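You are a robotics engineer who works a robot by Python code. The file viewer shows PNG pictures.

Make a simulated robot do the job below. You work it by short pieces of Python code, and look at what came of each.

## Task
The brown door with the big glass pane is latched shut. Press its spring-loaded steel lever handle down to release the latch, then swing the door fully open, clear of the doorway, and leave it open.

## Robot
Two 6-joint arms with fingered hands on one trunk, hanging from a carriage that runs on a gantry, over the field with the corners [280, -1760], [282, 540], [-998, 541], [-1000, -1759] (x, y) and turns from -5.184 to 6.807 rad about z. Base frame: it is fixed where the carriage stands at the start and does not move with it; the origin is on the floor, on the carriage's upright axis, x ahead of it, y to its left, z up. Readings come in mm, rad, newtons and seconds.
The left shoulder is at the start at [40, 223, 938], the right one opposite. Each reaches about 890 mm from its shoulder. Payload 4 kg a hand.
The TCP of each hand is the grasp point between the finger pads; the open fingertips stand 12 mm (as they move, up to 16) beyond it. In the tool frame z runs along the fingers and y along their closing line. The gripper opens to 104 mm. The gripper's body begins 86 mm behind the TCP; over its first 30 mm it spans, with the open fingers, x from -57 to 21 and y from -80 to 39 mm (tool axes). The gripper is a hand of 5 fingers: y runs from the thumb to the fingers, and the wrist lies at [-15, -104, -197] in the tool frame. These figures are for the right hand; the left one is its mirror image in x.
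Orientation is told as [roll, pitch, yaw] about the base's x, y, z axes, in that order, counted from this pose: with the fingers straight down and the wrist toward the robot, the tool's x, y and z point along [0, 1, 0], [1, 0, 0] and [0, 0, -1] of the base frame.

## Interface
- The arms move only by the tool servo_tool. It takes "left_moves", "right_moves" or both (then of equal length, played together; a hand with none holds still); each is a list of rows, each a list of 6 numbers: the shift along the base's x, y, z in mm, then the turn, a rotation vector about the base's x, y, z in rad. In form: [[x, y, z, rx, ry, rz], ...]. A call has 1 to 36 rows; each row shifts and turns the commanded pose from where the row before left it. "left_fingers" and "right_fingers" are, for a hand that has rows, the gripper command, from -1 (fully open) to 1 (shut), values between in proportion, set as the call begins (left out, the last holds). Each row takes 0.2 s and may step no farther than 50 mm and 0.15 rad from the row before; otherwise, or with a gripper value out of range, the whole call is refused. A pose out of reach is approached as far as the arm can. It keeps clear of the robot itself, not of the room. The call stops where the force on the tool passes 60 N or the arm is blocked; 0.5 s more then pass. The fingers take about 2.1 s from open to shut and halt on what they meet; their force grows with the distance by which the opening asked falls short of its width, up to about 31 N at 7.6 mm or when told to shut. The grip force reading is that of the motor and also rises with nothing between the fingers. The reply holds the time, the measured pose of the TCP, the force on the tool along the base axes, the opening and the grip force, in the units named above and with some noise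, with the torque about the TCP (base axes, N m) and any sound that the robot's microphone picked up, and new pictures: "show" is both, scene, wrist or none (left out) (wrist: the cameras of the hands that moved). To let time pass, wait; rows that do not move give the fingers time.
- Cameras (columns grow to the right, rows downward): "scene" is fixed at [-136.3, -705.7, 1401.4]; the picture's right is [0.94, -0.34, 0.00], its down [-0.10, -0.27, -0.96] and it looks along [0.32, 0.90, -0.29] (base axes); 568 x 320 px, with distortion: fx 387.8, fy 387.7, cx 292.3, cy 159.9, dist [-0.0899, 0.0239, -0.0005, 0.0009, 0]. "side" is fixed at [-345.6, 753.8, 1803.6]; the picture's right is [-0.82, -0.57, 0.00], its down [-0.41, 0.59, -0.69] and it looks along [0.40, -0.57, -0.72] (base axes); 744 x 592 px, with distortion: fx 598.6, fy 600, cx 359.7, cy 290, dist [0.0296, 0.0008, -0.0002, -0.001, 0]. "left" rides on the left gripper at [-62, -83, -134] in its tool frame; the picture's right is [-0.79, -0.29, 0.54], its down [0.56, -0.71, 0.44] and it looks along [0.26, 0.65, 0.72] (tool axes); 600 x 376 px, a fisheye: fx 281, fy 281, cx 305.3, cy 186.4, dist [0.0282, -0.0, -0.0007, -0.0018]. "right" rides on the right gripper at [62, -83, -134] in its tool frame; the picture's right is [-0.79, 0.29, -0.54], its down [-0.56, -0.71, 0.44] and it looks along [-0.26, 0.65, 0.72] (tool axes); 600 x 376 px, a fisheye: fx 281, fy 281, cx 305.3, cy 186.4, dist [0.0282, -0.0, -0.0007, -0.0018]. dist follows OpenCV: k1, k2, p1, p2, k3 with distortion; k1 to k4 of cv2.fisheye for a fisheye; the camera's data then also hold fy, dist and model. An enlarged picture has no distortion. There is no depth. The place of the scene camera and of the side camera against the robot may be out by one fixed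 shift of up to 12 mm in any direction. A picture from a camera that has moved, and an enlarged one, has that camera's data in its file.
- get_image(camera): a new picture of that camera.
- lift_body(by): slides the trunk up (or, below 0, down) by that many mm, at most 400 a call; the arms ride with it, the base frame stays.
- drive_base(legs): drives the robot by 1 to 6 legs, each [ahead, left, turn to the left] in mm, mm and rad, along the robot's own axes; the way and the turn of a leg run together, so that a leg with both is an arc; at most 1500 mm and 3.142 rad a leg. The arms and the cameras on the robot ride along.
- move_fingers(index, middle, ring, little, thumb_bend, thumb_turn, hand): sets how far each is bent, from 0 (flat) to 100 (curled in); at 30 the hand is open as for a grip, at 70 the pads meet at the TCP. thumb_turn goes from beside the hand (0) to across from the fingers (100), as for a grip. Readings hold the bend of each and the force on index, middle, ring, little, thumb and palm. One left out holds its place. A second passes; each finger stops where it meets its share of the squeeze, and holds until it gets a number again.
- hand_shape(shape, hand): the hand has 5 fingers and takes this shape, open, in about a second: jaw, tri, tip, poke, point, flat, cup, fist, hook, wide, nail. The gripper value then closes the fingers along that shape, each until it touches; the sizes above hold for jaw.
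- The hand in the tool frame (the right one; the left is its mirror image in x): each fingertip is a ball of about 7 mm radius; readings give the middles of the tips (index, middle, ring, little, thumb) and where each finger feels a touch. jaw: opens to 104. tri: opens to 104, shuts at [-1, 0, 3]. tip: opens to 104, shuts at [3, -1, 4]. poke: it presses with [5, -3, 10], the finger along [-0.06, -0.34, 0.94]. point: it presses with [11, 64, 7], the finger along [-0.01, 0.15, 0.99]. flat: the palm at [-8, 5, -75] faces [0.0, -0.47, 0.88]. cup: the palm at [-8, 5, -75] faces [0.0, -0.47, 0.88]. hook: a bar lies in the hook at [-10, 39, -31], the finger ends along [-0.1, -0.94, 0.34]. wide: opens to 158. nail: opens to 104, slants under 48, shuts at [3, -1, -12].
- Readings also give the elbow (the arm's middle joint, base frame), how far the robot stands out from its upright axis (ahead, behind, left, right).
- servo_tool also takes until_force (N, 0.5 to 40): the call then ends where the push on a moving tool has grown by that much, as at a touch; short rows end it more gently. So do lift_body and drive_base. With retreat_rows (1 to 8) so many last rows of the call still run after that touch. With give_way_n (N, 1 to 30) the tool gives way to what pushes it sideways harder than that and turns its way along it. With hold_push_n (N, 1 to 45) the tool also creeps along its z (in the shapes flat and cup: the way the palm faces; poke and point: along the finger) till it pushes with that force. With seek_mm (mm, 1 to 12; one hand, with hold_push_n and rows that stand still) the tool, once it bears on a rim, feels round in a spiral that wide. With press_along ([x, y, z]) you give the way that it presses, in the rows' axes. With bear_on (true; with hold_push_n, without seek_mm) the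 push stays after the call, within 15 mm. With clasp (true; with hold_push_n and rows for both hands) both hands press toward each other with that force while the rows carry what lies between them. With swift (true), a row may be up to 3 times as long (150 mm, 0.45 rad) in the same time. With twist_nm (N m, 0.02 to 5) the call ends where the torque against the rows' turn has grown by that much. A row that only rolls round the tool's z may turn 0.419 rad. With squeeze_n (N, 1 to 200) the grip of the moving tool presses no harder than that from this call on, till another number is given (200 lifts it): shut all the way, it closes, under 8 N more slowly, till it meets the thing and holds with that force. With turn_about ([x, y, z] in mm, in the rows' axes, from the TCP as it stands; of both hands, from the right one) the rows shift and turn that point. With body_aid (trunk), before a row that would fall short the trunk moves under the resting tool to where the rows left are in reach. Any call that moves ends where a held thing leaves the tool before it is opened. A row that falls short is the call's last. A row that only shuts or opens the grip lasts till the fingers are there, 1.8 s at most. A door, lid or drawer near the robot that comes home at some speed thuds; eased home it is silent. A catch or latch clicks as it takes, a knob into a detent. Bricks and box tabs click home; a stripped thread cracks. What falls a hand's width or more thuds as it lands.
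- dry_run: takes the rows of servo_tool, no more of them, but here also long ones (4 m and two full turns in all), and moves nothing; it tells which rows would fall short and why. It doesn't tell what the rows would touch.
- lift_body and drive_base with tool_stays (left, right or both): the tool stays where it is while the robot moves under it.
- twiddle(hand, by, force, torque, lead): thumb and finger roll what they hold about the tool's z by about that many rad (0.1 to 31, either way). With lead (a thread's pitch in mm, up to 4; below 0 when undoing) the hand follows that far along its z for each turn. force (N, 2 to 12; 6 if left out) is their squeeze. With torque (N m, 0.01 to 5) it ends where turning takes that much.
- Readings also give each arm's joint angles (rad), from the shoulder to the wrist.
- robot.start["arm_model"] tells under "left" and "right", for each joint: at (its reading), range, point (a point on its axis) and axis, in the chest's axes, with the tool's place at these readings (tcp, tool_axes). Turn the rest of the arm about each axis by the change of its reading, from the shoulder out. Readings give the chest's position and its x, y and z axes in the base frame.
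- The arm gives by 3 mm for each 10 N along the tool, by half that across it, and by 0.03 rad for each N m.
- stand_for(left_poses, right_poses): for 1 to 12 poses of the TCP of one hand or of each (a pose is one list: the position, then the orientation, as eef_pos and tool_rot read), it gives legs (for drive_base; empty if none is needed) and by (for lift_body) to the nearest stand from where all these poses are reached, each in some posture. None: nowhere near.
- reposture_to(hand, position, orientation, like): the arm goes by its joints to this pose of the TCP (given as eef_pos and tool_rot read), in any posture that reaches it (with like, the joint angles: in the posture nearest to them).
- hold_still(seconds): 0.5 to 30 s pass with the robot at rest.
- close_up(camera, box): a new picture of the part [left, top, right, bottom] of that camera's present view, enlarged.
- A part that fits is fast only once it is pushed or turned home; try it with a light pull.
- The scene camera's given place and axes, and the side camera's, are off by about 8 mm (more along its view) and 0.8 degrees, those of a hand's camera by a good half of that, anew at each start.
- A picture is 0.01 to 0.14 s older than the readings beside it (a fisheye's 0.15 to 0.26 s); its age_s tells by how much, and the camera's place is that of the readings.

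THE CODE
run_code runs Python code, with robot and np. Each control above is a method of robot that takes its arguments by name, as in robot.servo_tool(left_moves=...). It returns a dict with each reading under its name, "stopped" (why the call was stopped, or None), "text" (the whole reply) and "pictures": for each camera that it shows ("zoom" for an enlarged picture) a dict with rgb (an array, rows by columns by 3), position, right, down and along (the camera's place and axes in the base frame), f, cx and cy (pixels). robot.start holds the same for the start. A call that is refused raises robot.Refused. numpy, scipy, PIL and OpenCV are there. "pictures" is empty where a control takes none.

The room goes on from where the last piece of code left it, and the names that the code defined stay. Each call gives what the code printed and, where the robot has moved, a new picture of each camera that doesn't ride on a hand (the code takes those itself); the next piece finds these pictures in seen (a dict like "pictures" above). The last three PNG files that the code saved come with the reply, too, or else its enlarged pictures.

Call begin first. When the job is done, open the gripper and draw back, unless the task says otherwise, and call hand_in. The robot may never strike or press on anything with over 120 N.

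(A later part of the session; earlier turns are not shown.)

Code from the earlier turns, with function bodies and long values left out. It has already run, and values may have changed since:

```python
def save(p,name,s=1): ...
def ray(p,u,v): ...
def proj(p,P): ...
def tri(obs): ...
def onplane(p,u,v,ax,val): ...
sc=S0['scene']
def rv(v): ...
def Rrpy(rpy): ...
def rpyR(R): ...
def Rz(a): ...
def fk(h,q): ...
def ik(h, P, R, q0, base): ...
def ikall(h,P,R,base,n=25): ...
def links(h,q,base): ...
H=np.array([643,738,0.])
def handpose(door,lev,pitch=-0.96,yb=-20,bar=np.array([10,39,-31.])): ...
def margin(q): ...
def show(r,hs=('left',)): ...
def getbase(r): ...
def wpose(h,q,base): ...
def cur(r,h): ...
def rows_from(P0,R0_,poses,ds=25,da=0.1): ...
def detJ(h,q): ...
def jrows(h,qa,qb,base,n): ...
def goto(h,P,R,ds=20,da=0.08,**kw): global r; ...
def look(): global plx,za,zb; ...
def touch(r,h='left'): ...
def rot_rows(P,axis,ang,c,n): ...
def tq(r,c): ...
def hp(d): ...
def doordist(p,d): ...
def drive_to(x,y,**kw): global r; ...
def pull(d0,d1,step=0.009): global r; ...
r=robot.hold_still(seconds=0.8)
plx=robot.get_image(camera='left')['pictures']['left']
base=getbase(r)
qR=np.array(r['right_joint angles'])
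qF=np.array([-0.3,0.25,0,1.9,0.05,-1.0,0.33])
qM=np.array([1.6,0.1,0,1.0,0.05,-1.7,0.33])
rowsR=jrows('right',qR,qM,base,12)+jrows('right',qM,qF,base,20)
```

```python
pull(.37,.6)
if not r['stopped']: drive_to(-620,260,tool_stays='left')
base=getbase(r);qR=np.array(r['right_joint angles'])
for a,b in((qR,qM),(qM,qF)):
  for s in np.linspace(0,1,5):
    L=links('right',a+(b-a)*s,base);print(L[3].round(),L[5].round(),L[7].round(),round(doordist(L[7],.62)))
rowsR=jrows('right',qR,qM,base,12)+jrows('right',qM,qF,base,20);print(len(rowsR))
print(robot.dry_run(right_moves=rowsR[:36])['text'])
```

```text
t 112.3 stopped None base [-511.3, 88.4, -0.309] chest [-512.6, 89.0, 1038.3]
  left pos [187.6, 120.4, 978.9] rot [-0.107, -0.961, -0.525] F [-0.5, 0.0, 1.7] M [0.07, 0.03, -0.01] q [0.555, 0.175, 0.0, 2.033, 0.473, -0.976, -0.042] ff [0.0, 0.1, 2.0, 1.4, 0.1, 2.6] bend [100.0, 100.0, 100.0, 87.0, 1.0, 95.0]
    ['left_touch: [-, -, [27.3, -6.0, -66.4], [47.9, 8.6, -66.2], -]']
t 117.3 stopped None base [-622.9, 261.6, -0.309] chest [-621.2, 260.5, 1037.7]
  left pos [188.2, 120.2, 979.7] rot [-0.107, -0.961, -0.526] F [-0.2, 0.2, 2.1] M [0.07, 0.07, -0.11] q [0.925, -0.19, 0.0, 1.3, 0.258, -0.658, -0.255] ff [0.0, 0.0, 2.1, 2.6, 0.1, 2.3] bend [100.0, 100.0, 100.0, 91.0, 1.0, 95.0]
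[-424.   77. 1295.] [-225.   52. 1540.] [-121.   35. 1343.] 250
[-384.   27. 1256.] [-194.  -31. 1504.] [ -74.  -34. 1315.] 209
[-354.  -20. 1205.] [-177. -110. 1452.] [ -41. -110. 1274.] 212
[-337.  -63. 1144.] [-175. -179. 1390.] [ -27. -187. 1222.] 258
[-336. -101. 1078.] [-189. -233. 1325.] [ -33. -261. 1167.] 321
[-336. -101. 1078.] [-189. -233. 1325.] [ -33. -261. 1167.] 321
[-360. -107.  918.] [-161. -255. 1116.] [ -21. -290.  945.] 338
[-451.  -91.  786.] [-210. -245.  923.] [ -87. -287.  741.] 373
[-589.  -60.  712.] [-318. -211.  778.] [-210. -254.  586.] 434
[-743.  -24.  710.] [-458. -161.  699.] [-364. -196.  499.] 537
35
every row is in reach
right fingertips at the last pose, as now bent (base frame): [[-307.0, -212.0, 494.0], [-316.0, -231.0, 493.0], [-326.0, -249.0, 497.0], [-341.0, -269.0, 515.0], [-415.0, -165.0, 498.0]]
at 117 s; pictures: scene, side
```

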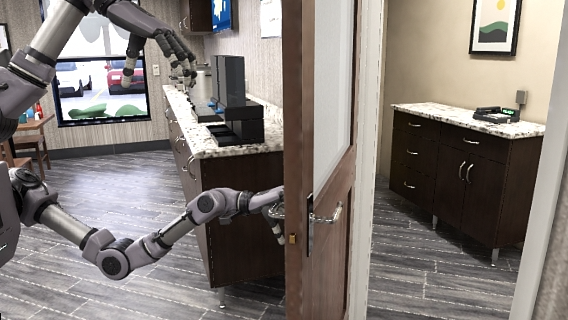

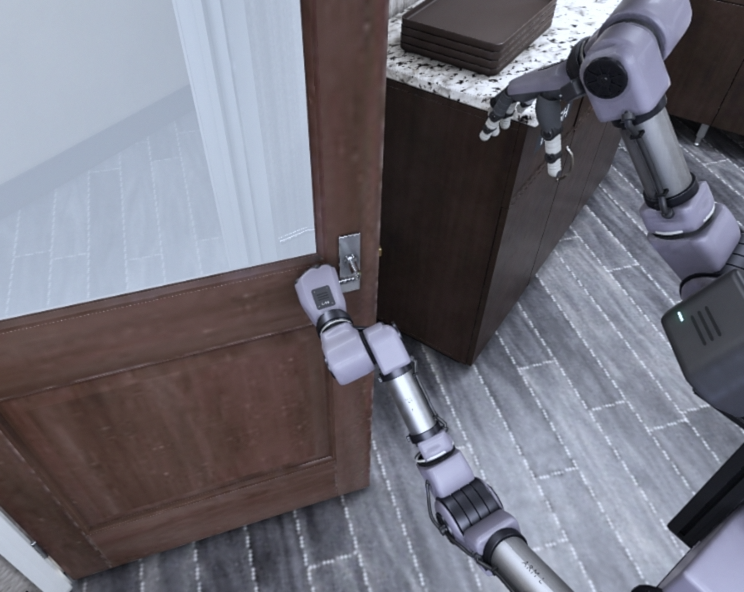

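```python
r=robot.servo_tool(right_moves=rowsR);show(r,('right','left'))
prx=robot.get_image(camera='right')['pictures']['right'];save(prx,'r.png',1.5)
if not r['stopped']: pull(.6,.83)
```

```text
t 124.8 stopped None base [-622.9, 261.7, -0.309] chest [-621.3, 260.9, 1037.3]
  right pos [-362.7, -191.7, 497.9] rot [0.001, 0.029, -0.501] F [0.1, 0.4, -0.5] M [0.0, 0.0, 0.01] q [-0.304, 0.246, 0.0, 1.902, 0.047, -0.998, 0.328] ff [0.0, 0.1, 0.0, 0.0, 0.0, 0.0] bend [30.0, 30.0, 30.0, 30.0, 30.0, 98.0]
  left pos [188.2, 121.0, 979.7] rot [-0.105, -0.959, -0.53] F [-2.2, -0.6, 1.3] M [0.05, 0.01, 0.0] q [0.927, -0.19, 0.0, 1.304, 0.258, -0.663, -0.253] ff [0.1, 0.8, 1.8, 1.9, 0.0, 2.6] bend [100.0, 100.0, 99.0, 91.0, 1.0, 95.0]
t 132.7 stopped None base [-622.9, 261.6, -0.309] chest [-621.4, 260.5, 1037.3]
  left pos [61.6, 241.0, 978.2] rot [-0.107, -0.966, -0.748] F [-1.3, -1.1, 1.4] M [0.1, 0.04, -0.02] q [0.59, 0.155, 0.0, 2.004, 0.723, -1.021, -0.185] ff [0.1, 0.4, 2.5, 2.2, 0.1, 3.8] bend [100.0, 100.0, 99.0, 91.0, 1.0, 95.0]
    ['left_touch: [-, [9.6, 26.5, -24.6], [27.5, -4.3, -65.1], [47.3, 8.1, -65.0], -]']
at 133 s; pictures: scene, side, r.png
```

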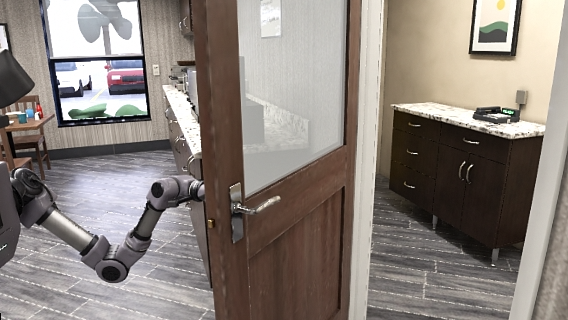

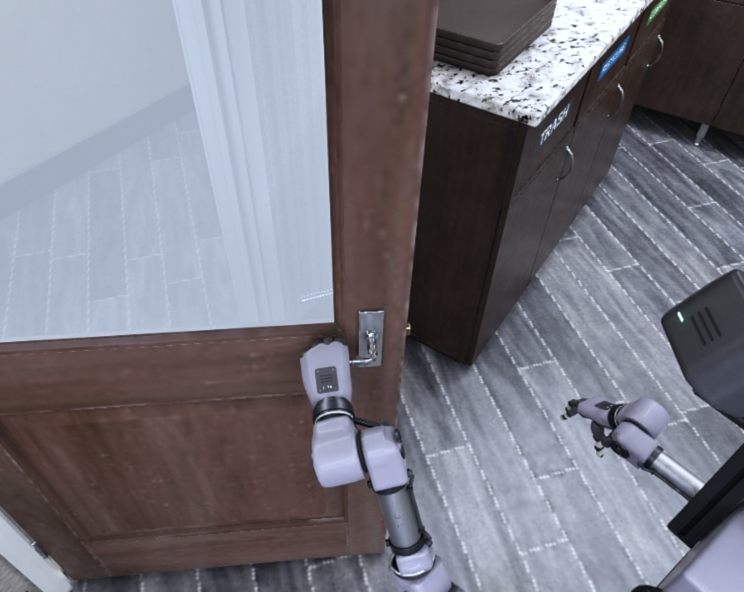

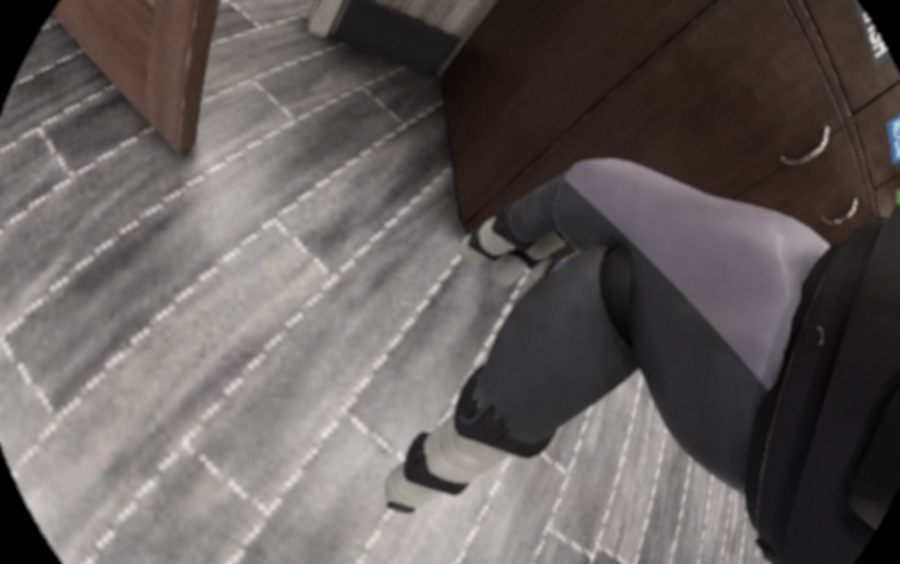

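```python
drive_to(-660,420,tool_stays='left')
if not r['stopped']: pull(.83,1.05)
plx=robot.get_image(camera='left')['pictures']['left'];save(plx,'l.png',1.5)
base=getbase(r);q=np.array(r['left_joint angles'])
def hoff(d,off):
    P,R=hp(d);return P+Rz(-d)@np.array(off,float),R
for off in ([0,0,0],[10,0,40],[10,0,80],[-70,0,80],[-120,0,80]):
    q,e=ik('left',*hoff(1.05,off),q,base);print(off,q,round(e,1))
```

```text
t 136.6 stopped None base [-661.1, 419.4, -0.306] chest [-657.6, 419.2, 1037.3]
  left pos [59.7, 238.7, 979.2] rot [-0.111, -0.967, -0.751] F [1.1, 0.5, 2.9] M [0.07, 0.14, -0.18] q [0.787, -0.269, 0.0, 1.607, 0.435, -0.909, -0.4] ff [0.0, 0.1, 1.8, 1.9, 0.0, 3.0] bend [100.0, 100.0, 99.0, 91.0, 1.0, 95.0]
t 144.1 stopped None base [-661.1, 419.5, -0.306] chest [-657.9, 419.4, 1037.4]
  left pos [-35.0, 379.1, 978.4] rot [-0.12, -0.967, -0.962] F [1.5, 0.3, 2.6] M [0.1, 0.1, -0.13] q [0.541, 0.236, 0.0, 2.103, 0.997, -1.077, -0.211] ff [0.1, 0.5, 1.8, 2.2, 0.0, 3.1] bend [100.0, 100.0, 99.0, 91.0, 1.0, 95.0]
    ['left_touch: [-, [8.9, 27.7, -24.9], [26.2, -5.5, -64.5], [46.8, 8.2, -64.8], -]']
[0, 0, 0] [ 0.54  0.22  0.    2.11  0.99 -1.08 -0.22] 0.0
[10, 0, 40] [ 0.65  0.18  0.    2.08  0.94 -1.17 -0.16] 0.0
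[10, 0, 80] [ 0.75  0.18  0.    2.07  0.92 -1.23 -0.1 ] 0.0
[-70, 0, 80] [ 0.6   0.56  0.    2.25  1.13 -1.03  0.09] 0.0
[-120, 0, 80] [ 0.43  0.98  0.    2.33  1.29 -0.67  0.2 ] 0.0
at 144 s; pictures: scene, side, l.png
```

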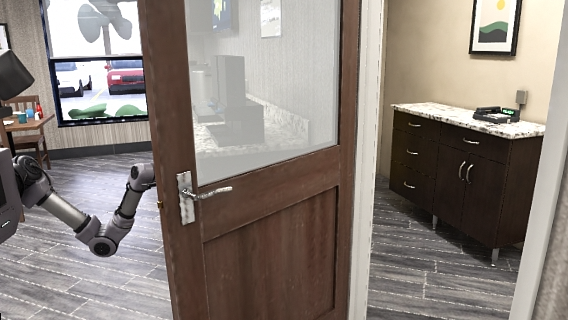

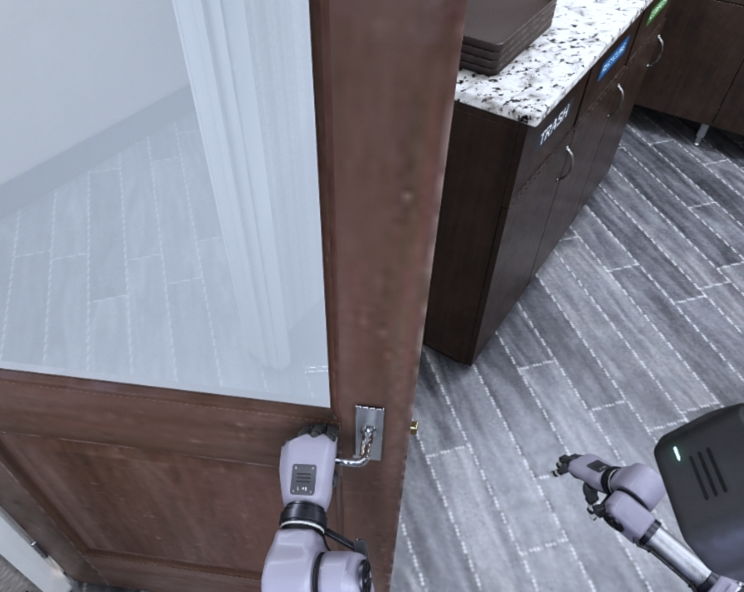

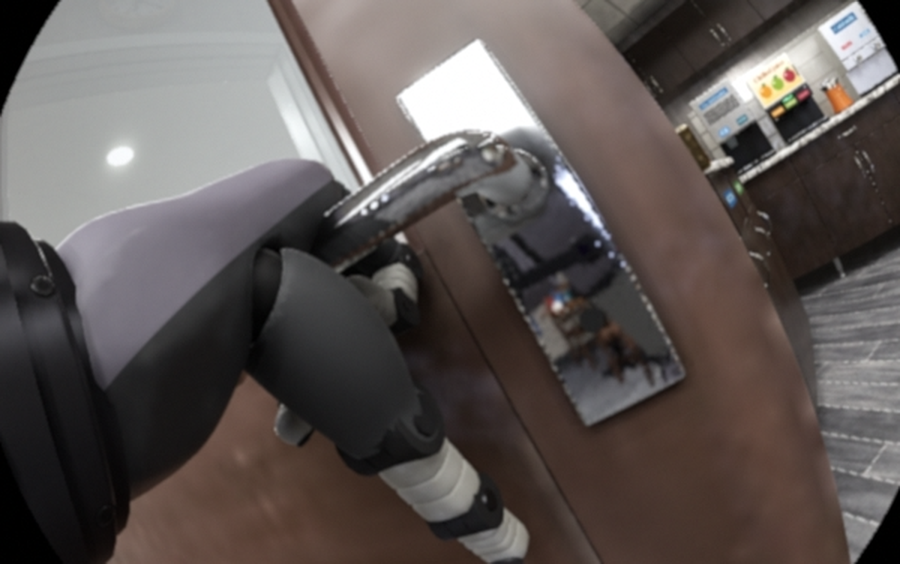

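```python
r=robot.move_fingers(hand='left',index=82,middle=82,ring=82,little=72);show(r)
goto('left',*hoff(1.05,[-12,0,6]),ds=4)
r=robot.move_fingers(hand='left',index=73,middle=73,ring=72,little=66);show(r)
goto('left',*hoff(1.05,[-14,0,45]),ds=6)
plx=robot.get_image(camera='left')['pictures']['left'];save(plx,'l0.png',1.5)
goto('left',*hoff(1.05,[-14,0,85]),ds=6)
r=robot.hold_still(seconds=0.5);show(r)
plx=robot.get_image(camera='left')['pictures']['left'];save(plx,'l.png',1.5)
```

```text
t 145.4 stopped None base [-661.1, 419.4, -0.306] chest [-657.8, 419.2, 1037.4]
  left pos [-34.0, 378.7, 978.7] rot [-0.114, -0.962, -0.963] F [-0.3, -0.8, 1.0] M [0.1, -0.02, -0.05] q [0.543, 0.232, 0.0, 2.101, 0.993, -1.082, -0.213] ff [0.0, 0.0, 0.0, 1.4, 0.0, 0.3] bend [92.0, 88.0, 87.0, 80.0, 1.0, 95.0]
t 146.1 stopped stopped in row 2 (left hand): the held thing left the tool; the commanded pose is now the measured one base [-661.2, 419.5, -0.306] chest [-658.0, 419.2, 1037.3]
  left pos [-34.5, 379.2, 978.7] rot [-0.114, -0.962, -0.965] F [0.2, -0.5, 0.7] M [0.03, 0.0, 0.0] q [0.543, 0.236, 0.0, 2.101, 0.997, -1.082, -0.213] ff [0.1, 0.3, 0.0, 0.0, 0.0, 1.3] bend [87.0, 82.0, 83.0, 73.0, 0.0, 95.0]
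t 147.4 stopped None base [-661.1, 419.5, -0.306] chest [-658.0, 419.3, 1037.4]
  left pos [-34.2, 379.0, 979.0] rot [-0.112, -0.961, -0.968] F [0.7, -1.3, 1.9] M [0.11, 0.01, -0.08] q [0.546, 0.234, 0.0, 2.101, 0.997, -1.084, -0.213] ff [0.0, 0.0, 0.0, 1.5, 0.1, 0.0] bend [77.0, 72.0, 73.0, 66.0, 1.0, 95.0]
t 149.4 stopped None base [-661.1, 419.5, -0.306] chest [-658.0, 419.4, 1037.3]
  left pos [-43.3, 394.6, 1022.9] rot [-0.116, -0.962, -0.963] F [0.2, 0.1, 0.4] M [0.01, 0.02, 0.03] q [0.618, 0.297, 0.0, 2.145, 1.005, -1.131, -0.094] ff [0.0, 0.0, 0.1, 0.0, 0.0, 0.0] bend [73.0, 73.0, 72.0, 66.0, 1.0, 95.0]
t 151.1 stopped None base [-661.1, 419.5, -0.306] chest [-658.0, 419.4, 1037.4]
  left pos [-42.4, 390.0, 1062.5] rot [-0.118, -0.975, -0.961] F [0.0, 0.7, -0.2] M [0.01, -0.01, -0.03] q [0.721, 0.278, 0.0, 2.129, 0.984, -1.192, -0.04] ff [0.0, 0.1, 0.1, 0.1, 0.0, 0.0] bend [73.0, 73.0, 72.0, 66.0, 0.0, 95.0]
t 151.6 stopped None base [-661.1, 419.5, -0.306] chest [-658.1, 419.4, 1037.4]
  left pos [-42.5, 390.1, 1062.4] rot [-0.119, -0.975, -0.961] F [-0.3, -0.4, -0.3] M [0.0, 0.03, -0.03] q [0.719, 0.278, 0.0, 2.129, 0.986, -1.192, -0.04] ff [0.1, 0.1, 0.0, 0.0, 0.0, 0.1] bend [73.0, 73.0, 72.0, 66.0, 0.0, 95.0]
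at 152 s; pictures: scene, side, l0.png, l.png
```

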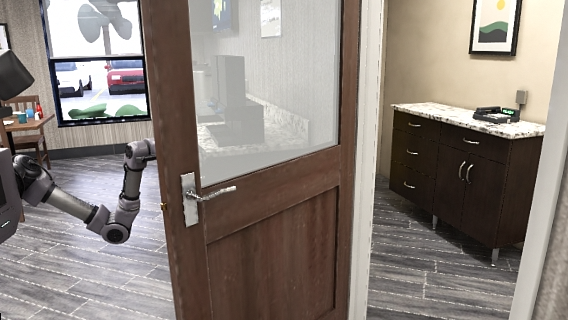

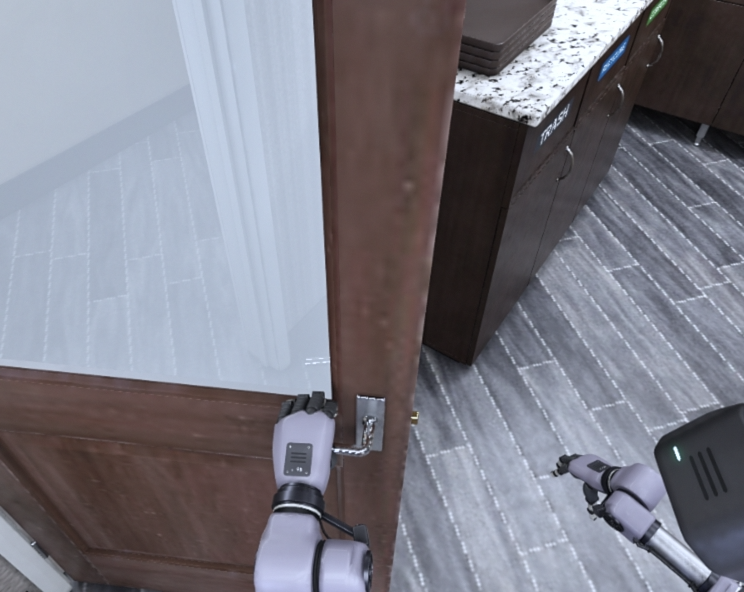

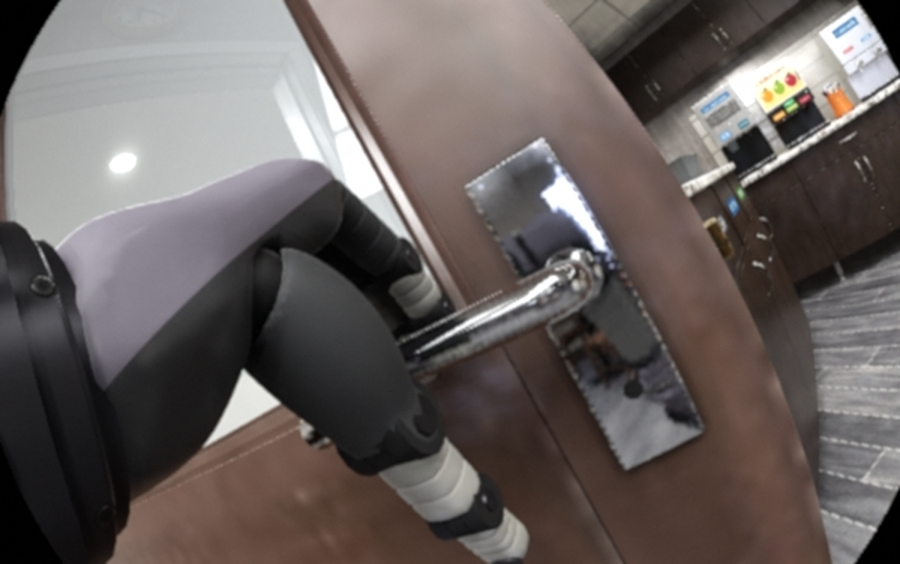

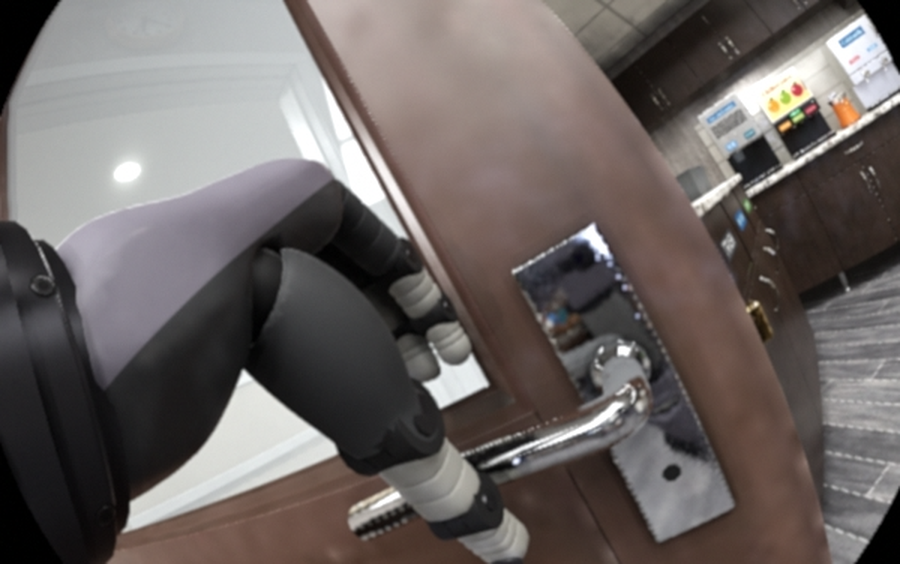

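```python
goto('left',*hoff(1.05,[-70,0,88]),ds=10)
drive_to(-800,420)
def pp(d,gap=0,rad=825,z=1170):
    yaw=min(1.57,np.pi-d)
    return H+Rz(-d)@np.array([48+12+gap,-rad-12,z]),Rrpy([0,-0.96,yaw])
def toW(b,v): return Rz(b[2])@np.array(v,float)+[b[0],b[1],0]
qRf=np.array(r['right_joint angles'])
for b,ds in [((-430,-260,0.5,1038),(0.95,1.05,1.2,1.3)),((-330,-330,0.8,1038),(0.95,1.05,1.2,1.3)),((-280,-350,0.9,1038),(0.95,1.05,1.2,1.3)),((-330,-100,0.9,1038),(1.3,1.45,1.6)),((-300,150,0.9,1038),(1.6,1.75,1.9)),((-250,350,0.9,1038),(1.9,2.0,2.1))]:
    q=np.array([.8,.1,0,1.8,-.8,-1.2,.3])
    for d in ds:
        q,e=ik('left',*pp(d),q,b);L=links('left',q,b);LR=links('right',qRf,b)
        print(b,d,q,round(e,1),'elbow',L[3].round(),[round(doordist(x,d)) for x in L[[1,3,5]]],'R',LR[3].round(),LR[7].round(),'head',round(doordist(toW(b,[270,0,0]),d)))
```

```text
t 153.2 stopped None base [-661.1, 419.5, -0.306] chest [-658.2, 419.7, 1037.9]
  left pos [-68.8, 442.8, 1065.3] rot [-0.107, -0.969, -0.97] F [-0.3, 0.2, 0.2] M [0.0, 0.0, -0.02] q [0.623, 0.583, 0.0, 2.244, 1.147, -1.028, 0.093] ff [0.0, 0.0, 0.0, 0.0, 0.0, 0.0] bend [73.0, 73.0, 72.0, 66.0, 0.0, 95.0]
t 155.1 stopped None base [-801.3, 416.7, -0.309] chest [-796.1, 419.6, 1038.0]
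  left pos [-205.0, 440.7, 1067.7] rot [-0.109, -0.965, -0.961] F [0.9, 0.4, -0.3] M [0.0, 0.02, -0.01] q [0.627, 0.572, 0.0, 2.246, 1.131, -1.042, 0.099] ff [0.1, 0.0, 0.1, 0.1, 0.0, 0.1] bend [73.0, 73.0, 72.0, 66.0, 0.0, 95.0]
(-430, -260, 0.5, 1038) 0.95 [ 1.21 -0.4   0.    1.21 -1.61 -1.4   0.68] 60.0 elbow [-168.  -16.  956.] [503, 232, 154] R [-310. -545.  711.] [  76. -389.  499.] head 346
(-430, -260, 0.5, 1038) 1.05 [ 1.08 -0.4   0.    1.52 -1.55 -1.31  0.49] 0.0 elbow [-179.  -22.  916.] [501, 289, 211] R [-310. -545.  711.] [  76. -389.  499.] head 397
(-430, -260, 0.5, 1038) 1.2 [ 1.09 -0.08  0.    1.62 -1.2  -1.33  0.38] 0.0 elbow [-210.   84.  906.] [537, 292, 218] R [-310. -545.  711.] [  76. -389.  499.] head 504
(-430, -260, 0.5, 1038) 1.3 [ 1.1   0.15  0.    1.58 -0.98 -1.32  0.42] 0.0 elbow [-249.  152.  910.] [586, 307, 223] R [-310. -545.  711.] [  76. -389.  499.] head 586
(-330, -330, 0.8, 1038) 0.95 [ 1.25 -0.4   0.    1.29 -1.25 -1.28  0.5 ] 113.2 elbow [-150.  -17.  966.] [529, 225, 94] R [-131. -566.  711.] [ 191. -304.  499.] head 334
(-330, -330, 0.8, 1038) 1.05 [ 1.13 -0.4   0.    1.5  -1.25 -1.22  0.4 ] 39.6 elbow [-157.  -25.  930.] [540, 287, 171] R [-131. -566.  711.] [ 191. -304.  499.] head 394
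(-330, -330, 0.8, 1038) 1.2 [ 1.12 -0.18  0.    1.53 -1.02 -1.2   0.37] 0.0 elbow [-197.   40.  917.] [598, 334, 218] R [-131. -566.  711.] [ 191. -304.  499.] head 509
(-330, -330, 0.8, 1038) 1.3 [ 1.16  0.02  0.    1.4  -0.85 -1.13  0.43] 0.0 elbow [-240.   95.  929.] [657, 363, 223] R [-131. -566.  711.] [ 191. -304.  499.] head 594
(-280, -350, 0.9, 1038) 0.95 [ 1.23 -0.4   0.    1.44 -1.06 -1.29  0.33] 121.1 elbow [-132.  -22.  962.] [527, 222, 94] R [ -58. -565.  711.] [ 236. -272.  499.] head 329
(-280, -350, 0.9, 1038) 1.05 [ 1.12 -0.4   0.    1.56 -1.11 -1.21  0.3 ] 45.1 elbow [-139.  -30.  929.] [546, 288, 167] R [ -58. -565.  711.] [ 236. -272.  499.] head 395
(-280, -350, 0.9, 1038) 1.2 [ 1.12 -0.19  0.    1.54 -0.93 -1.17  0.32] 0.0 elbow [-183.   29.  918.] [613, 344, 218] R [ -58. -565.  711.] [ 236. -272.  499.] head 514
(-280, -350, 0.9, 1038) 1.3 [ 1.18  0.01  0.    1.37 -0.77 -1.08  0.4 ] 0.0 elbow [-227.   80.  934.] [676, 376, 223] R [ -58. -565.  711.] [ 236. -272.  499.] head 600
(-330, -100, 0.9, 1038) 1.3 [ 1.13 -0.4   0.    1.83 -0.99 -1.39  0.04] 82.9 elbow [-188.  221.  931.] [478, 234, 150] R [-108. -315.  711.] [186. -22. 499.] head 345
(-330, -100, 0.9, 1038) 1.45 [ 1.07 -0.29  0.    1.72 -0.98 -1.23  0.2 ] 0.0 elbow [-215.  248.  906.] [571, 336, 230] R [-108. -315.  711.] [186. -22. 499.] head 477
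(-330, -100, 0.9, 1038) 1.6 [ 1.17  0.01  0.    1.4  -0.73 -1.09  0.37] 0.0 elbow [-278.  329.  932.] [688, 388, 234] R [-108. -315.  711.] [186. -22. 499.] head 602
(-300, 150, 0.9, 1038) 1.6 [ 1.1  -0.4   0.    2.11 -0.94 -1.49 -0.18] 47.4 elbow [-160.  468.  922.] [447, 245, 197] R [-78. -65. 711.] [216. 228. 499.] head 351
(-300, 150, 0.9, 1038) 1.75 [ 1.05 -0.13  0.    1.95 -0.61 -1.38  0.03] 0.0 elbow [-222.  536.  895.] [570, 304, 234] R [-78. -65. 711.] [216. 228. 499.] head 461
(-300, 150, 0.9, 1038) 1.9 [ 1.13  0.15  0.    1.58 -0.23 -1.13  0.16] 0.0 elbow [-290.  602.  920.] [701, 382, 234] R [-78. -65. 711.] [216. 228. 499.] head 559
(-250, 350, 0.9, 1038) 1.9 [ 1.06 -0.18  0.    2.25 -0.5  -1.65 -0.16] 0.0 elbow [-158.  724.  900.] [496, 224, 234] R [-28. 135. 711.] [266. 428. 499.] head 353
(-250, 350, 0.9, 1038) 2.0 [ 1.03  0.08  0.    2.06 -0.18 -1.49  0.05] 0.0 elbow [-228.  780.  888.] [584, 277, 234] R [-28. 135. 711.] [266. 428. 499.] head 414
(-250, 350, 0.9, 1038) 2.1 [ 1.08  0.2   0.    1.77  0.03 -1.25  0.08] 0.0 elbow [-259.  806.  905.] [667, 349, 234] R [-28. 135. 711.] [266. 428. 499.] head 470
at 155 s; pictures: scene, side
```

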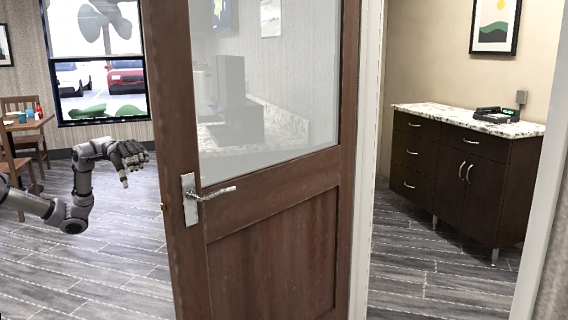

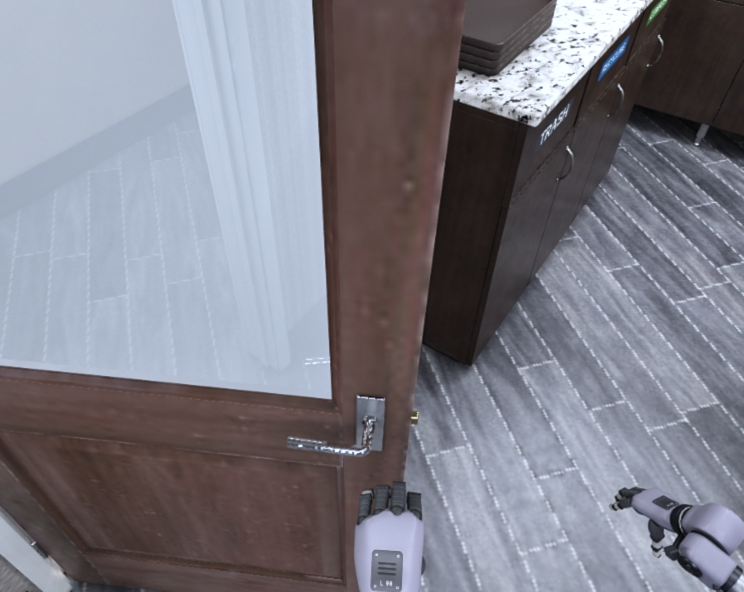

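```python
base=getbase(r);qR=np.array(r['right_joint angles'])
qT=np.array([-0.6,0.08,0,2.0,0.05,-0.9,0.33])
print(fk('right',qT)[0],fk('right',qT)[2][[3,5]])
rows=jrows('right',qR,qT,base,8);print(robot.dry_run(right_moves=rows)['text'][:200])
r=robot.servo_tool(right_moves=rows);show(r,('right',))
r=robot.drive_base(legs=[[0,0,1.0]]);show(r,('left','right'));print(r['stands out'])
plx=robot.get_image(camera='left')['pictures']['left'];save(plx,'l.png',2)
drive_to(-750,-380)
```

```text
[ 252.15 -279.9  -589.2 ] [[-128.76 -250.49 -300.2 ]
 [ 172.57 -304.96 -381.67]]
every row is in reach
right fingertips at the last pose, as now bent (base frame): [[-588.0, 55.0, 437.0], [-598.0, 37.0, 433.0], [-609.0, 19.0, 434.0], [-624.0, -3.0, 449.0], [-693.0, 105.0, 456.0]]
t 157.1 stopped None base [-801.6, 416.7, -0.309] chest [-796.8, 420.0, 1037.9]
  right pos [-642.2, 74.9, 447.6] rot [0.143, 0.158, -0.544] F [0.1, -0.2, -0.6] M [-0.01, -0.01, -0.03] q [-0.602, 0.082, 0.0, 2.0, 0.051, -0.894, 0.333] ff [0.0, 0.0, 0.0, 0.0, 0.1, 0.1] bend [30.0, 30.0, 30.0, 30.0, 30.0, 98.0]
t 160.1 stopped None base [-795.2, 416.7, 0.7] chest [-796.6, 419.9, 1037.9]
  left pos [-502.7, 931.1, 1066.1] rot [-0.11, -0.964, 0.05] F [-0.2, -0.4, -0.4] M [0.0, -0.02, 0.0] q [0.627, 0.572, 0.0, 2.246, 1.133, -1.042, 0.099] ff [0.1, 0.0, 0.0, 0.0, 0.1, 0.0] bend [73.0, 73.0, 72.0, 66.0, 0.0, 95.0]
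  right pos [-423.0, 367.1, 447.7] rot [0.143, 0.161, 0.466] F [0.3, 0.0, 0.4] M [0.01, -0.03, -0.02] q [-0.6, 0.084, 0.0, 2.0, 0.052, -0.895, 0.333] ff [0.0, 0.0, 0.0, 0.1, 0.0, 0.1] bend [30.0, 30.0, 30.0, 30.0, 30.0, 98.0]
[596.0, 192.0, 484.0, 361.0]
t 164.5 stopped None base [-755.1, -382.5, 0.705] chest [-754.5, -380.2, 1037.4]
  left pos [-459.8, 133.0, 1066.1] rot [-0.108, -0.966, 0.054] F [0.1, 0.4, 0.3] M [0.0, 0.03, 0.02] q [0.627, 0.572, 0.0, 2.246, 1.131, -1.042, 0.099] ff [0.0, 0.0, 0.0, 0.0, 0.1, 0.1] bend [73.0, 73.0, 72.0, 66.0, 0.0, 95.0]
at 165 s; pictures: scene, side, l.png
```

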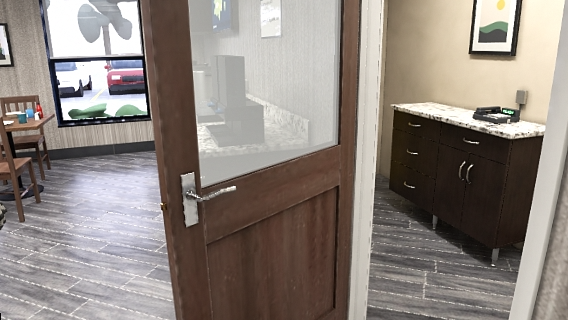

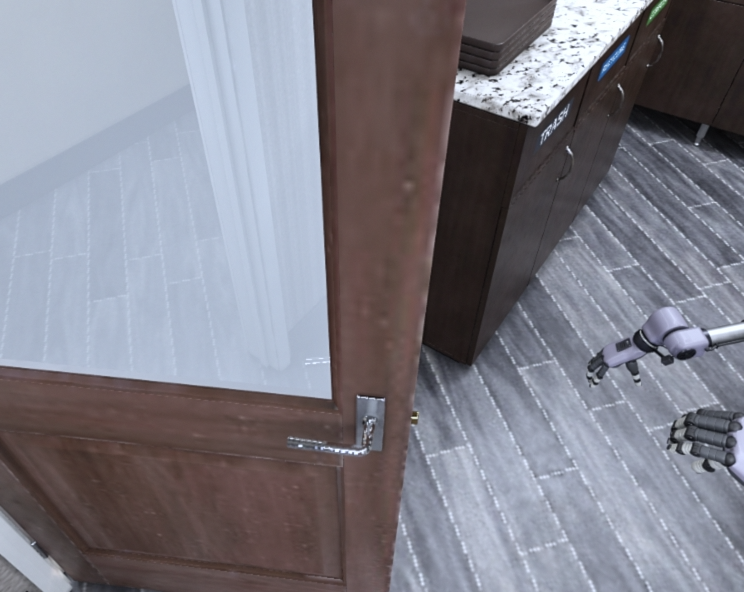

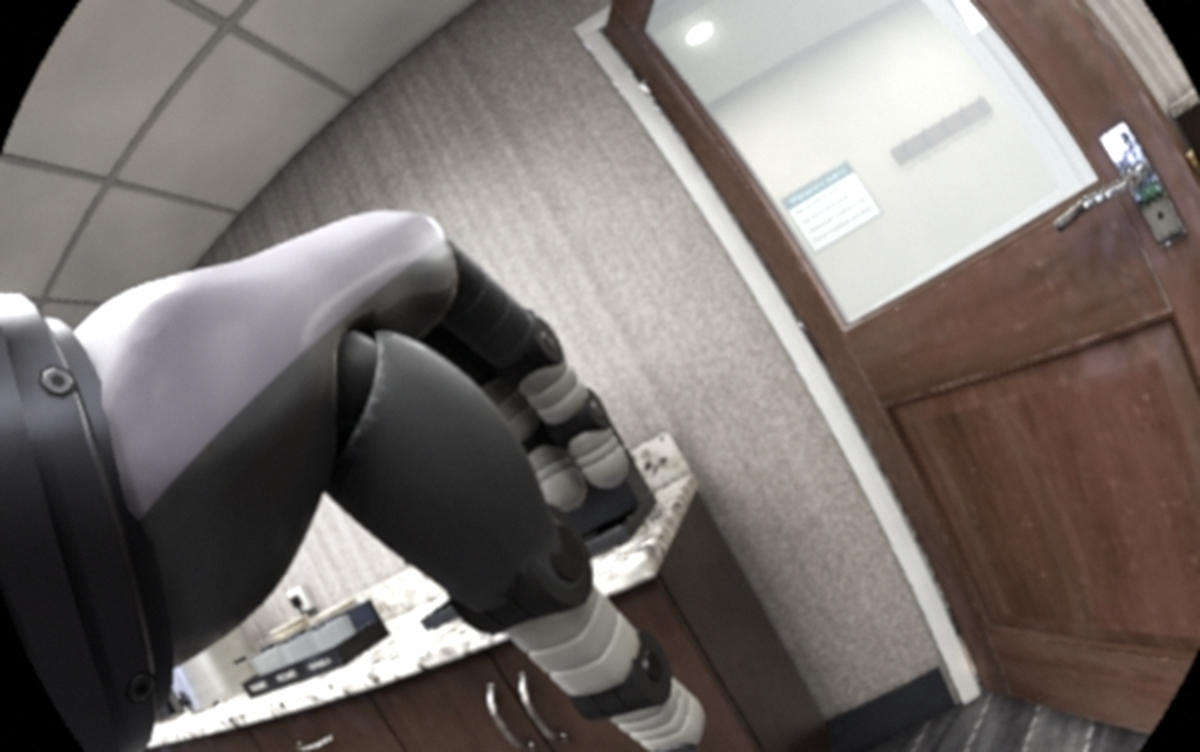

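```python
drive_to(-385,-390)
base=getbase(r);q=np.array(r['left_joint angles'])
Pp,Rp=pp(1.05,gap=45);Rp=Rrpy([0,-0.96,1.45])
qt,e=ik('left',Pp,Rp,np.array([1.1,-.3,0,1.5,-1.2,-1.2,.4]),base);print(Pp,qt,e)
for s in np.linspace(0,1,9):
    L=links('left',q+(qt-q)*s,base);print(L[7].round(),round(doordist(L[7],1.05)),L[5].round())
rows=jrows('left',q,qt,base,24);print(len(rows),robot.dry_run(left_moves=rows)['text'])
print('back plate',onplane(sc,188,172,2,1080),onplane(sc,222,190,2,1015))
```

```text
t 167.2 stopped None base [-391.0, -386.2, 0.703] chest [-387.3, -385.5, 1036.0]
  left pos [-95.8, 127.9, 1065.2] rot [-0.109, -0.964, 0.053] F [-0.4, -1.2, -0.2] M [0.03, 0.0, -0.01] q [0.627, 0.572, 0.0, 2.246, 1.133, -1.042, 0.099] ff [0.0, 0.0, 0.0, 0.1, 0.0, 0.1] bend [73.0, 73.0, 72.0, 66.0, 0.0, 95.0]
[ -30.79  230.45 1170.  ] [ 1.14 -0.39  0.    1.4  -1.26 -1.17  0.48] 3.0179880178882346e-13
[ -94.  128. 1065.] 129 [-315.  153. 1090.]
[ -80.  193. 1080.] 66 [-302.  167. 1093.]
[ -72.  247. 1087.] 22 [-283.  173. 1097.]
[ -66.  285. 1089.] 0 [-258.  170. 1103.]
[ -61.  307. 1090.] 0 [-227.  158. 1113.]
[ -55.  311. 1095.] 0 [-191.  137. 1128.]
[ -48.  300. 1109.] 0 [-152.  106. 1148.]
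[ -40.  273. 1133.] 16 [-112.   64. 1172.]
[ -31.  230. 1170.] 57 [ -72.   12. 1198.]
24 every row is in reach
left fingertips at the last pose, as now bent (base frame): [[-27.0, 230.0, 1171.0], [-43.0, 231.0, 1172.0], [-59.0, 233.0, 1175.0], [-79.0, 235.0, 1190.0], [-37.0, 182.0, 1112.0]]
back plate [ -72.1  283.4 1080. ] [  15.5  292.9 1015. ]
at 167 s; pictures: scene, side
```

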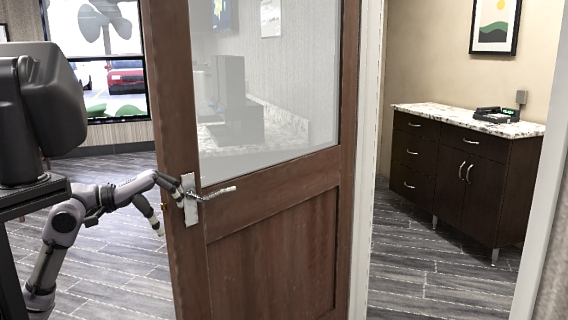

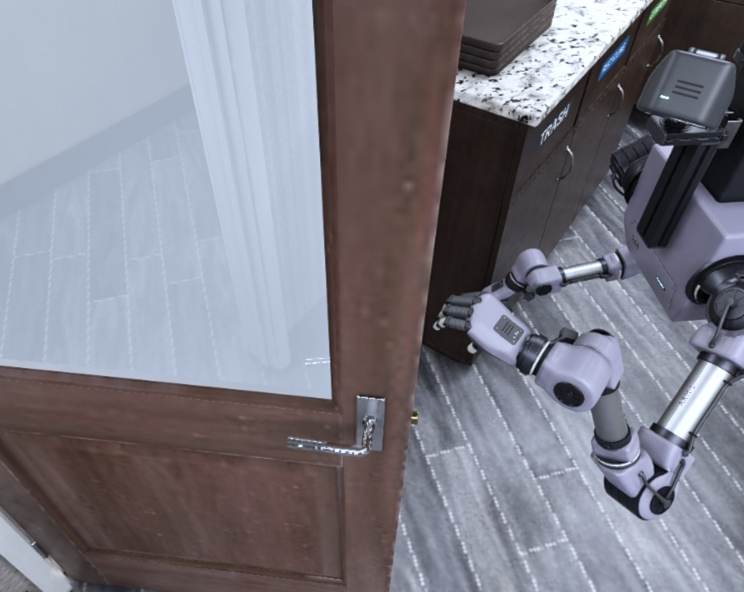

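```python
way=[([-50,120,1130],Rrpy([0,-.96,0.5])),([-50,170,1170],Rrpy([0,-.96,1.0])),([-55,220,1170],Rrpy([0,-.96,1.35]))]
q=np.array(r['left_joint angles'])
for P,R in way:
    q,e=ik('left',P,R,q,base);print(q,round(e,1),doordist(P,1.05))
rows=rows_from(*cur(r,'left'),way,15,.07);d=robot.dry_run(left_moves=rows);print(len(rows),d['text'])
if 'every row' in d['text']:
    r=robot.servo_tool(left_moves=rows+[[0]*6]*2);show(r)
    plx=robot.get_image(camera='left')['pictures']['left'];save(plx,'l.png',1.5)
```

```text
[ 0.93 -0.31  0.    2.21 -0.04 -1.55 -0.18] 0.0 145.18557901312877
[ 1.07 -0.4   0.    1.89 -0.63 -1.32 -0.06] 18.1 99.87965594843496
[ 1.09 -0.4   0.    1.59 -1.11 -1.17  0.29] 1.9 54.02063942927548
22 left hand would fall short: row 12, 13, 14, 15, 16, 18 (row 12: joint 2 at its end (1 is at the shoulder); short by 6.0 mm and 0.052 rad; another posture of the arm reaches the last pose; with body_aid the robot looks for a place from which the rows are in reach)
left fingertips at the last pose, as now bent (base frame): [[-49.0, 218.0, 1171.0], [-65.0, 220.0, 1172.0], [-81.0, 224.0, 1175.0], [-101.0, 228.0, 1189.0], [-64.0, 171.0, 1111.0]]
at 167 s; pictures: scene, side
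```

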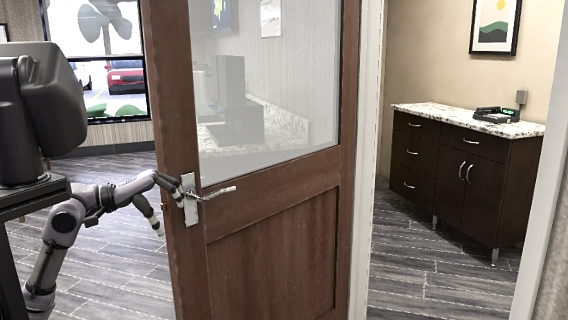

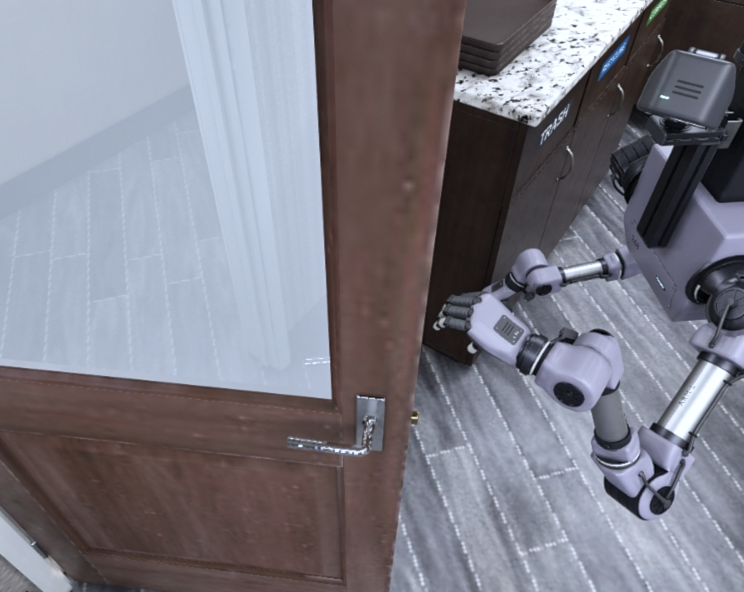

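```python
r=robot.drive_base(legs=[[0,0,-0.15]]);show(r,('left','right'));base=getbase(r)
way=[([-50,130,1130],Rrpy([0,-.96,0.5])),([-55,185,1170],Rrpy([0,-.96,1.0])),([-45,230,1170],Rrpy([0,-.96,1.4]))]
q=np.array(r['left_joint angles'])
for P,R in way:
    q,e=ik('left',P,R,q,base);print(q,round(e,1),doordist(P,1.05))
rows=rows_from(*cur(r,'left'),way,15,.07);d=robot.dry_run(left_moves=rows);print(len(rows),d['text'])
if 'every row' in d['text']:
    r=robot.servo_tool(left_moves=rows+[[0]*6]*2);show(r)
    plx=robot.get_image(camera='left')['pictures']['left'];save(plx,'l.png',1.5)
```

```text
t 168.4 stopped None base [-388.6, -384.1, 0.555] chest [-387.8, -385.3, 1035.9]
  left pos [-21.6, 78.2, 1065.5] rot [-0.111, -0.963, -0.097] F [-0.1, -0.3, 0.2] M [0.0, -0.03, -0.02] q [0.627, 0.572, 0.0, 2.246, 1.133, -1.042, 0.101] ff [0.1, 0.0, 0.0, 0.0, 0.0, 0.1] bend [73.0, 73.0, 72.0, 66.0, 0.0, 95.0]
  right pos [-26.3, -492.0, 447.9] rot [0.145, 0.159, 0.318] F [-0.5, -0.3, 0.6] M [0.0, 0.01, 0.0] q [-0.6, 0.084, 0.0, 2.0, 0.052, -0.894, 0.333] ff [0.0, 0.1, 0.0, 0.0, 0.0, 0.0] bend [30.0, 30.0, 30.0, 30.0, 30.0, 98.0]
[ 0.9   0.01  0.    2.32  0.06 -1.61  0.01] 0.0 135.86237962597045
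[ 1.05 -0.22  0.    2.01 -0.63 -1.42 -0.05] 0.0 84.38045232506605
[ 1.09 -0.22  0.    1.64 -1.11 -1.26  0.31] 0.0 50.32211765225256
24 every row is in reach
left fingertips at the last pose, as now bent (base frame): [[-39.0, 229.0, 1171.0], [-55.0, 231.0, 1172.0], [-70.0, 234.0, 1175.0], [-90.0, 236.0, 1189.0], [-51.0, 182.0, 1111.0]]
t 173.9 stopped None base [-388.5, -384.2, 0.555] chest [-387.6, -385.5, 1035.9]
  left pos [-43.9, 229.6, 1171.8] rot [-0.002, -0.96, 1.405] F [0.3, 0.4, -0.4] M [-0.07, -0.02, 0.02] q [1.091, -0.213, 0.0, 1.639, -1.114, -1.258, 0.314] ff [0.0, 0.1, 0.1, 0.0, 0.0, 0.1] bend [73.0, 73.0, 72.0, 66.0, 0.0, 95.0]
at 174 s; pictures: scene, side, l.png
```

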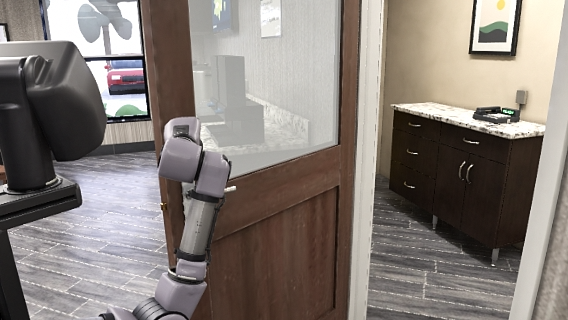

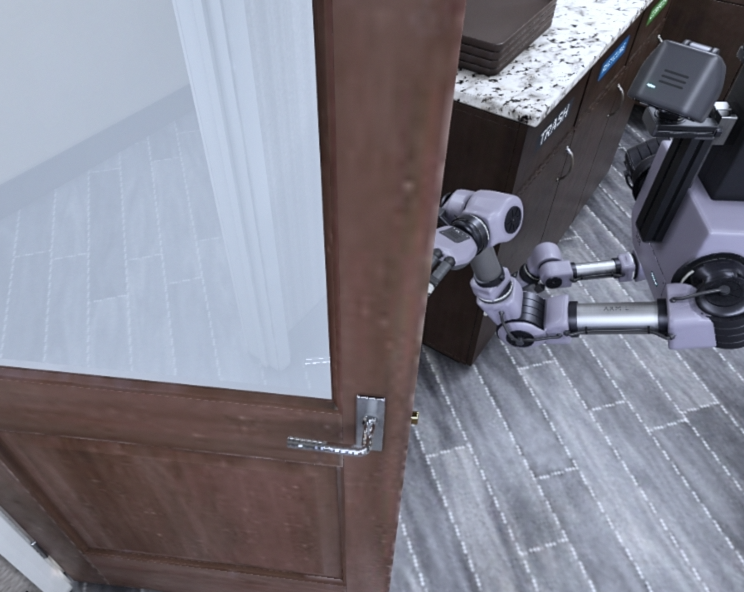

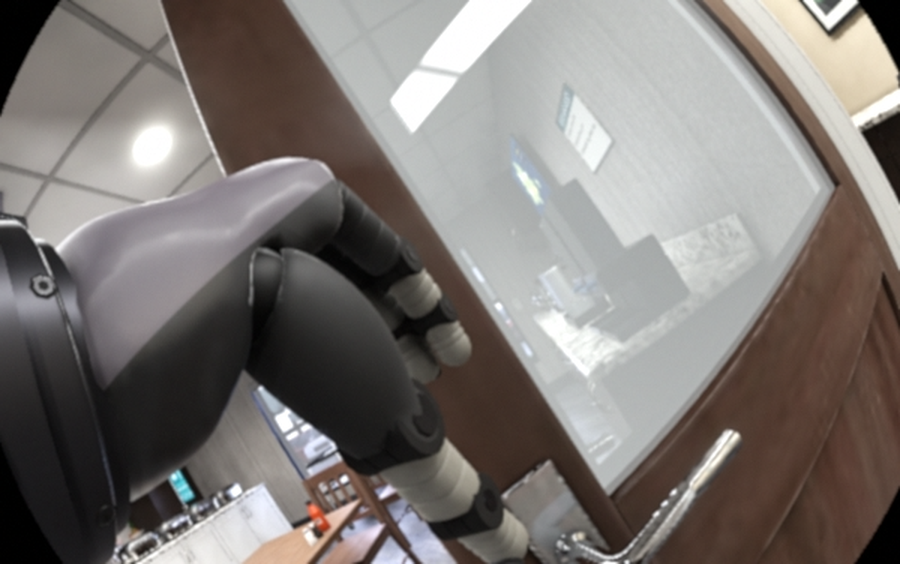

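```python
def pp(d,gap=0,rad=808,z=1172):
    yaw=min(1.57,np.pi-d)
    return H+Rz(-d)@np.array([48+15+gap,-rad,z]),Rrpy([0,-0.96,yaw])
def push(d0,d1,step=0.0065,uf=8,pre=[]):
    global r
    n=int(np.ceil((d1-d0)/step))
    rows=rows_from(*cur(r,'left'),pre+[pp(d0+(d1-d0)*x) for x in np.linspace(0,1,n+1)[1:]],8,.04)
    for i in range(0,len(rows),36):
        r=robot.servo_tool(left_moves=rows[i:i+36],until_force=uf);show(r);print('   ',touch(r))
        if r['stopped']: break
    return r
base=getbase(r);q=np.array(r['left_joint angles'])
for d in (1.0,1.1,1.2,1.3,1.35):
    q,e=ik('left',*pp(d),q,base);print(d,q,round(e,1))
push(1.0,1.3,pre=[pp(1.0)])
r=robot.hold_still(seconds=1.5);show(r)
plx=robot.get_image(camera='left')['pictures']['left'];save(plx,'l.png',1.5)
```

```text
1.0 [ 1.19 -0.2   0.    1.29 -1.34 -1.26  0.61] 0.0
1.1 [ 1.18 -0.03  0.    1.34 -1.15 -1.24  0.55] 0.0
1.2 [ 1.19  0.15  0.    1.29 -0.98 -1.18  0.56] 0.0
1.3 [ 1.24  0.3   0.    1.14 -0.87 -1.06  0.62] 0.0
1.35 [ 1.29  0.36  0.    1.01 -0.84 -0.97  0.66] 0.0
t 182.5 stopped None base [-388.6, -384.2, 0.555] chest [-387.6, -385.6, 1035.9]
  left pos [-85.7, 380.3, 1171.5] rot [0.003, -0.958, 1.566] F [0.2, -0.1, -0.3] M [0.02, -0.02, 0.04] q [1.187, 0.138, 0.0, 1.309, -0.988, -1.187, 0.555] ff [0.0, 0.1, 0.0, 0.0, 0.0, 0.0] bend [73.0, 73.0, 72.0, 66.0, 0.0, 95.0]
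    []
t 186.5 stopped None base [-388.6, -384.2, 0.555] chest [-387.7, -385.3, 1035.9]
  left pos [-120.0, 462.2, 1172.3] rot [0.003, -0.957, 1.565] F [0.2, 0.2, -0.4] M [0.0, -0.01, 0.01] q [1.237, 0.305, 0.0, 1.14, -0.862, -1.063, 0.616] ff [0.1, 0.0, 0.0, 0.1, 0.1, 0.0] bend [73.0, 73.0, 72.0, 66.0, 0.0, 95.0]
    []
t 188.0 stopped None base [-388.5, -384.2, 0.555] chest [-387.6, -385.5, 1035.9]
  left pos [-119.9, 461.7, 1172.4] rot [0.002, -0.959, 1.567] F [-0.1, -0.5, -1.0] M [0.01, 0.0, 0.0] q [1.237, 0.305, 0.0, 1.141, -0.862, -1.063, 0.616] ff [0.0, 0.0, 0.0, 0.0, 0.0, 0.0] bend [73.0, 73.0, 72.0, 66.0, 0.0, 95.0]
at 188 s; pictures: scene, side, l.png
```

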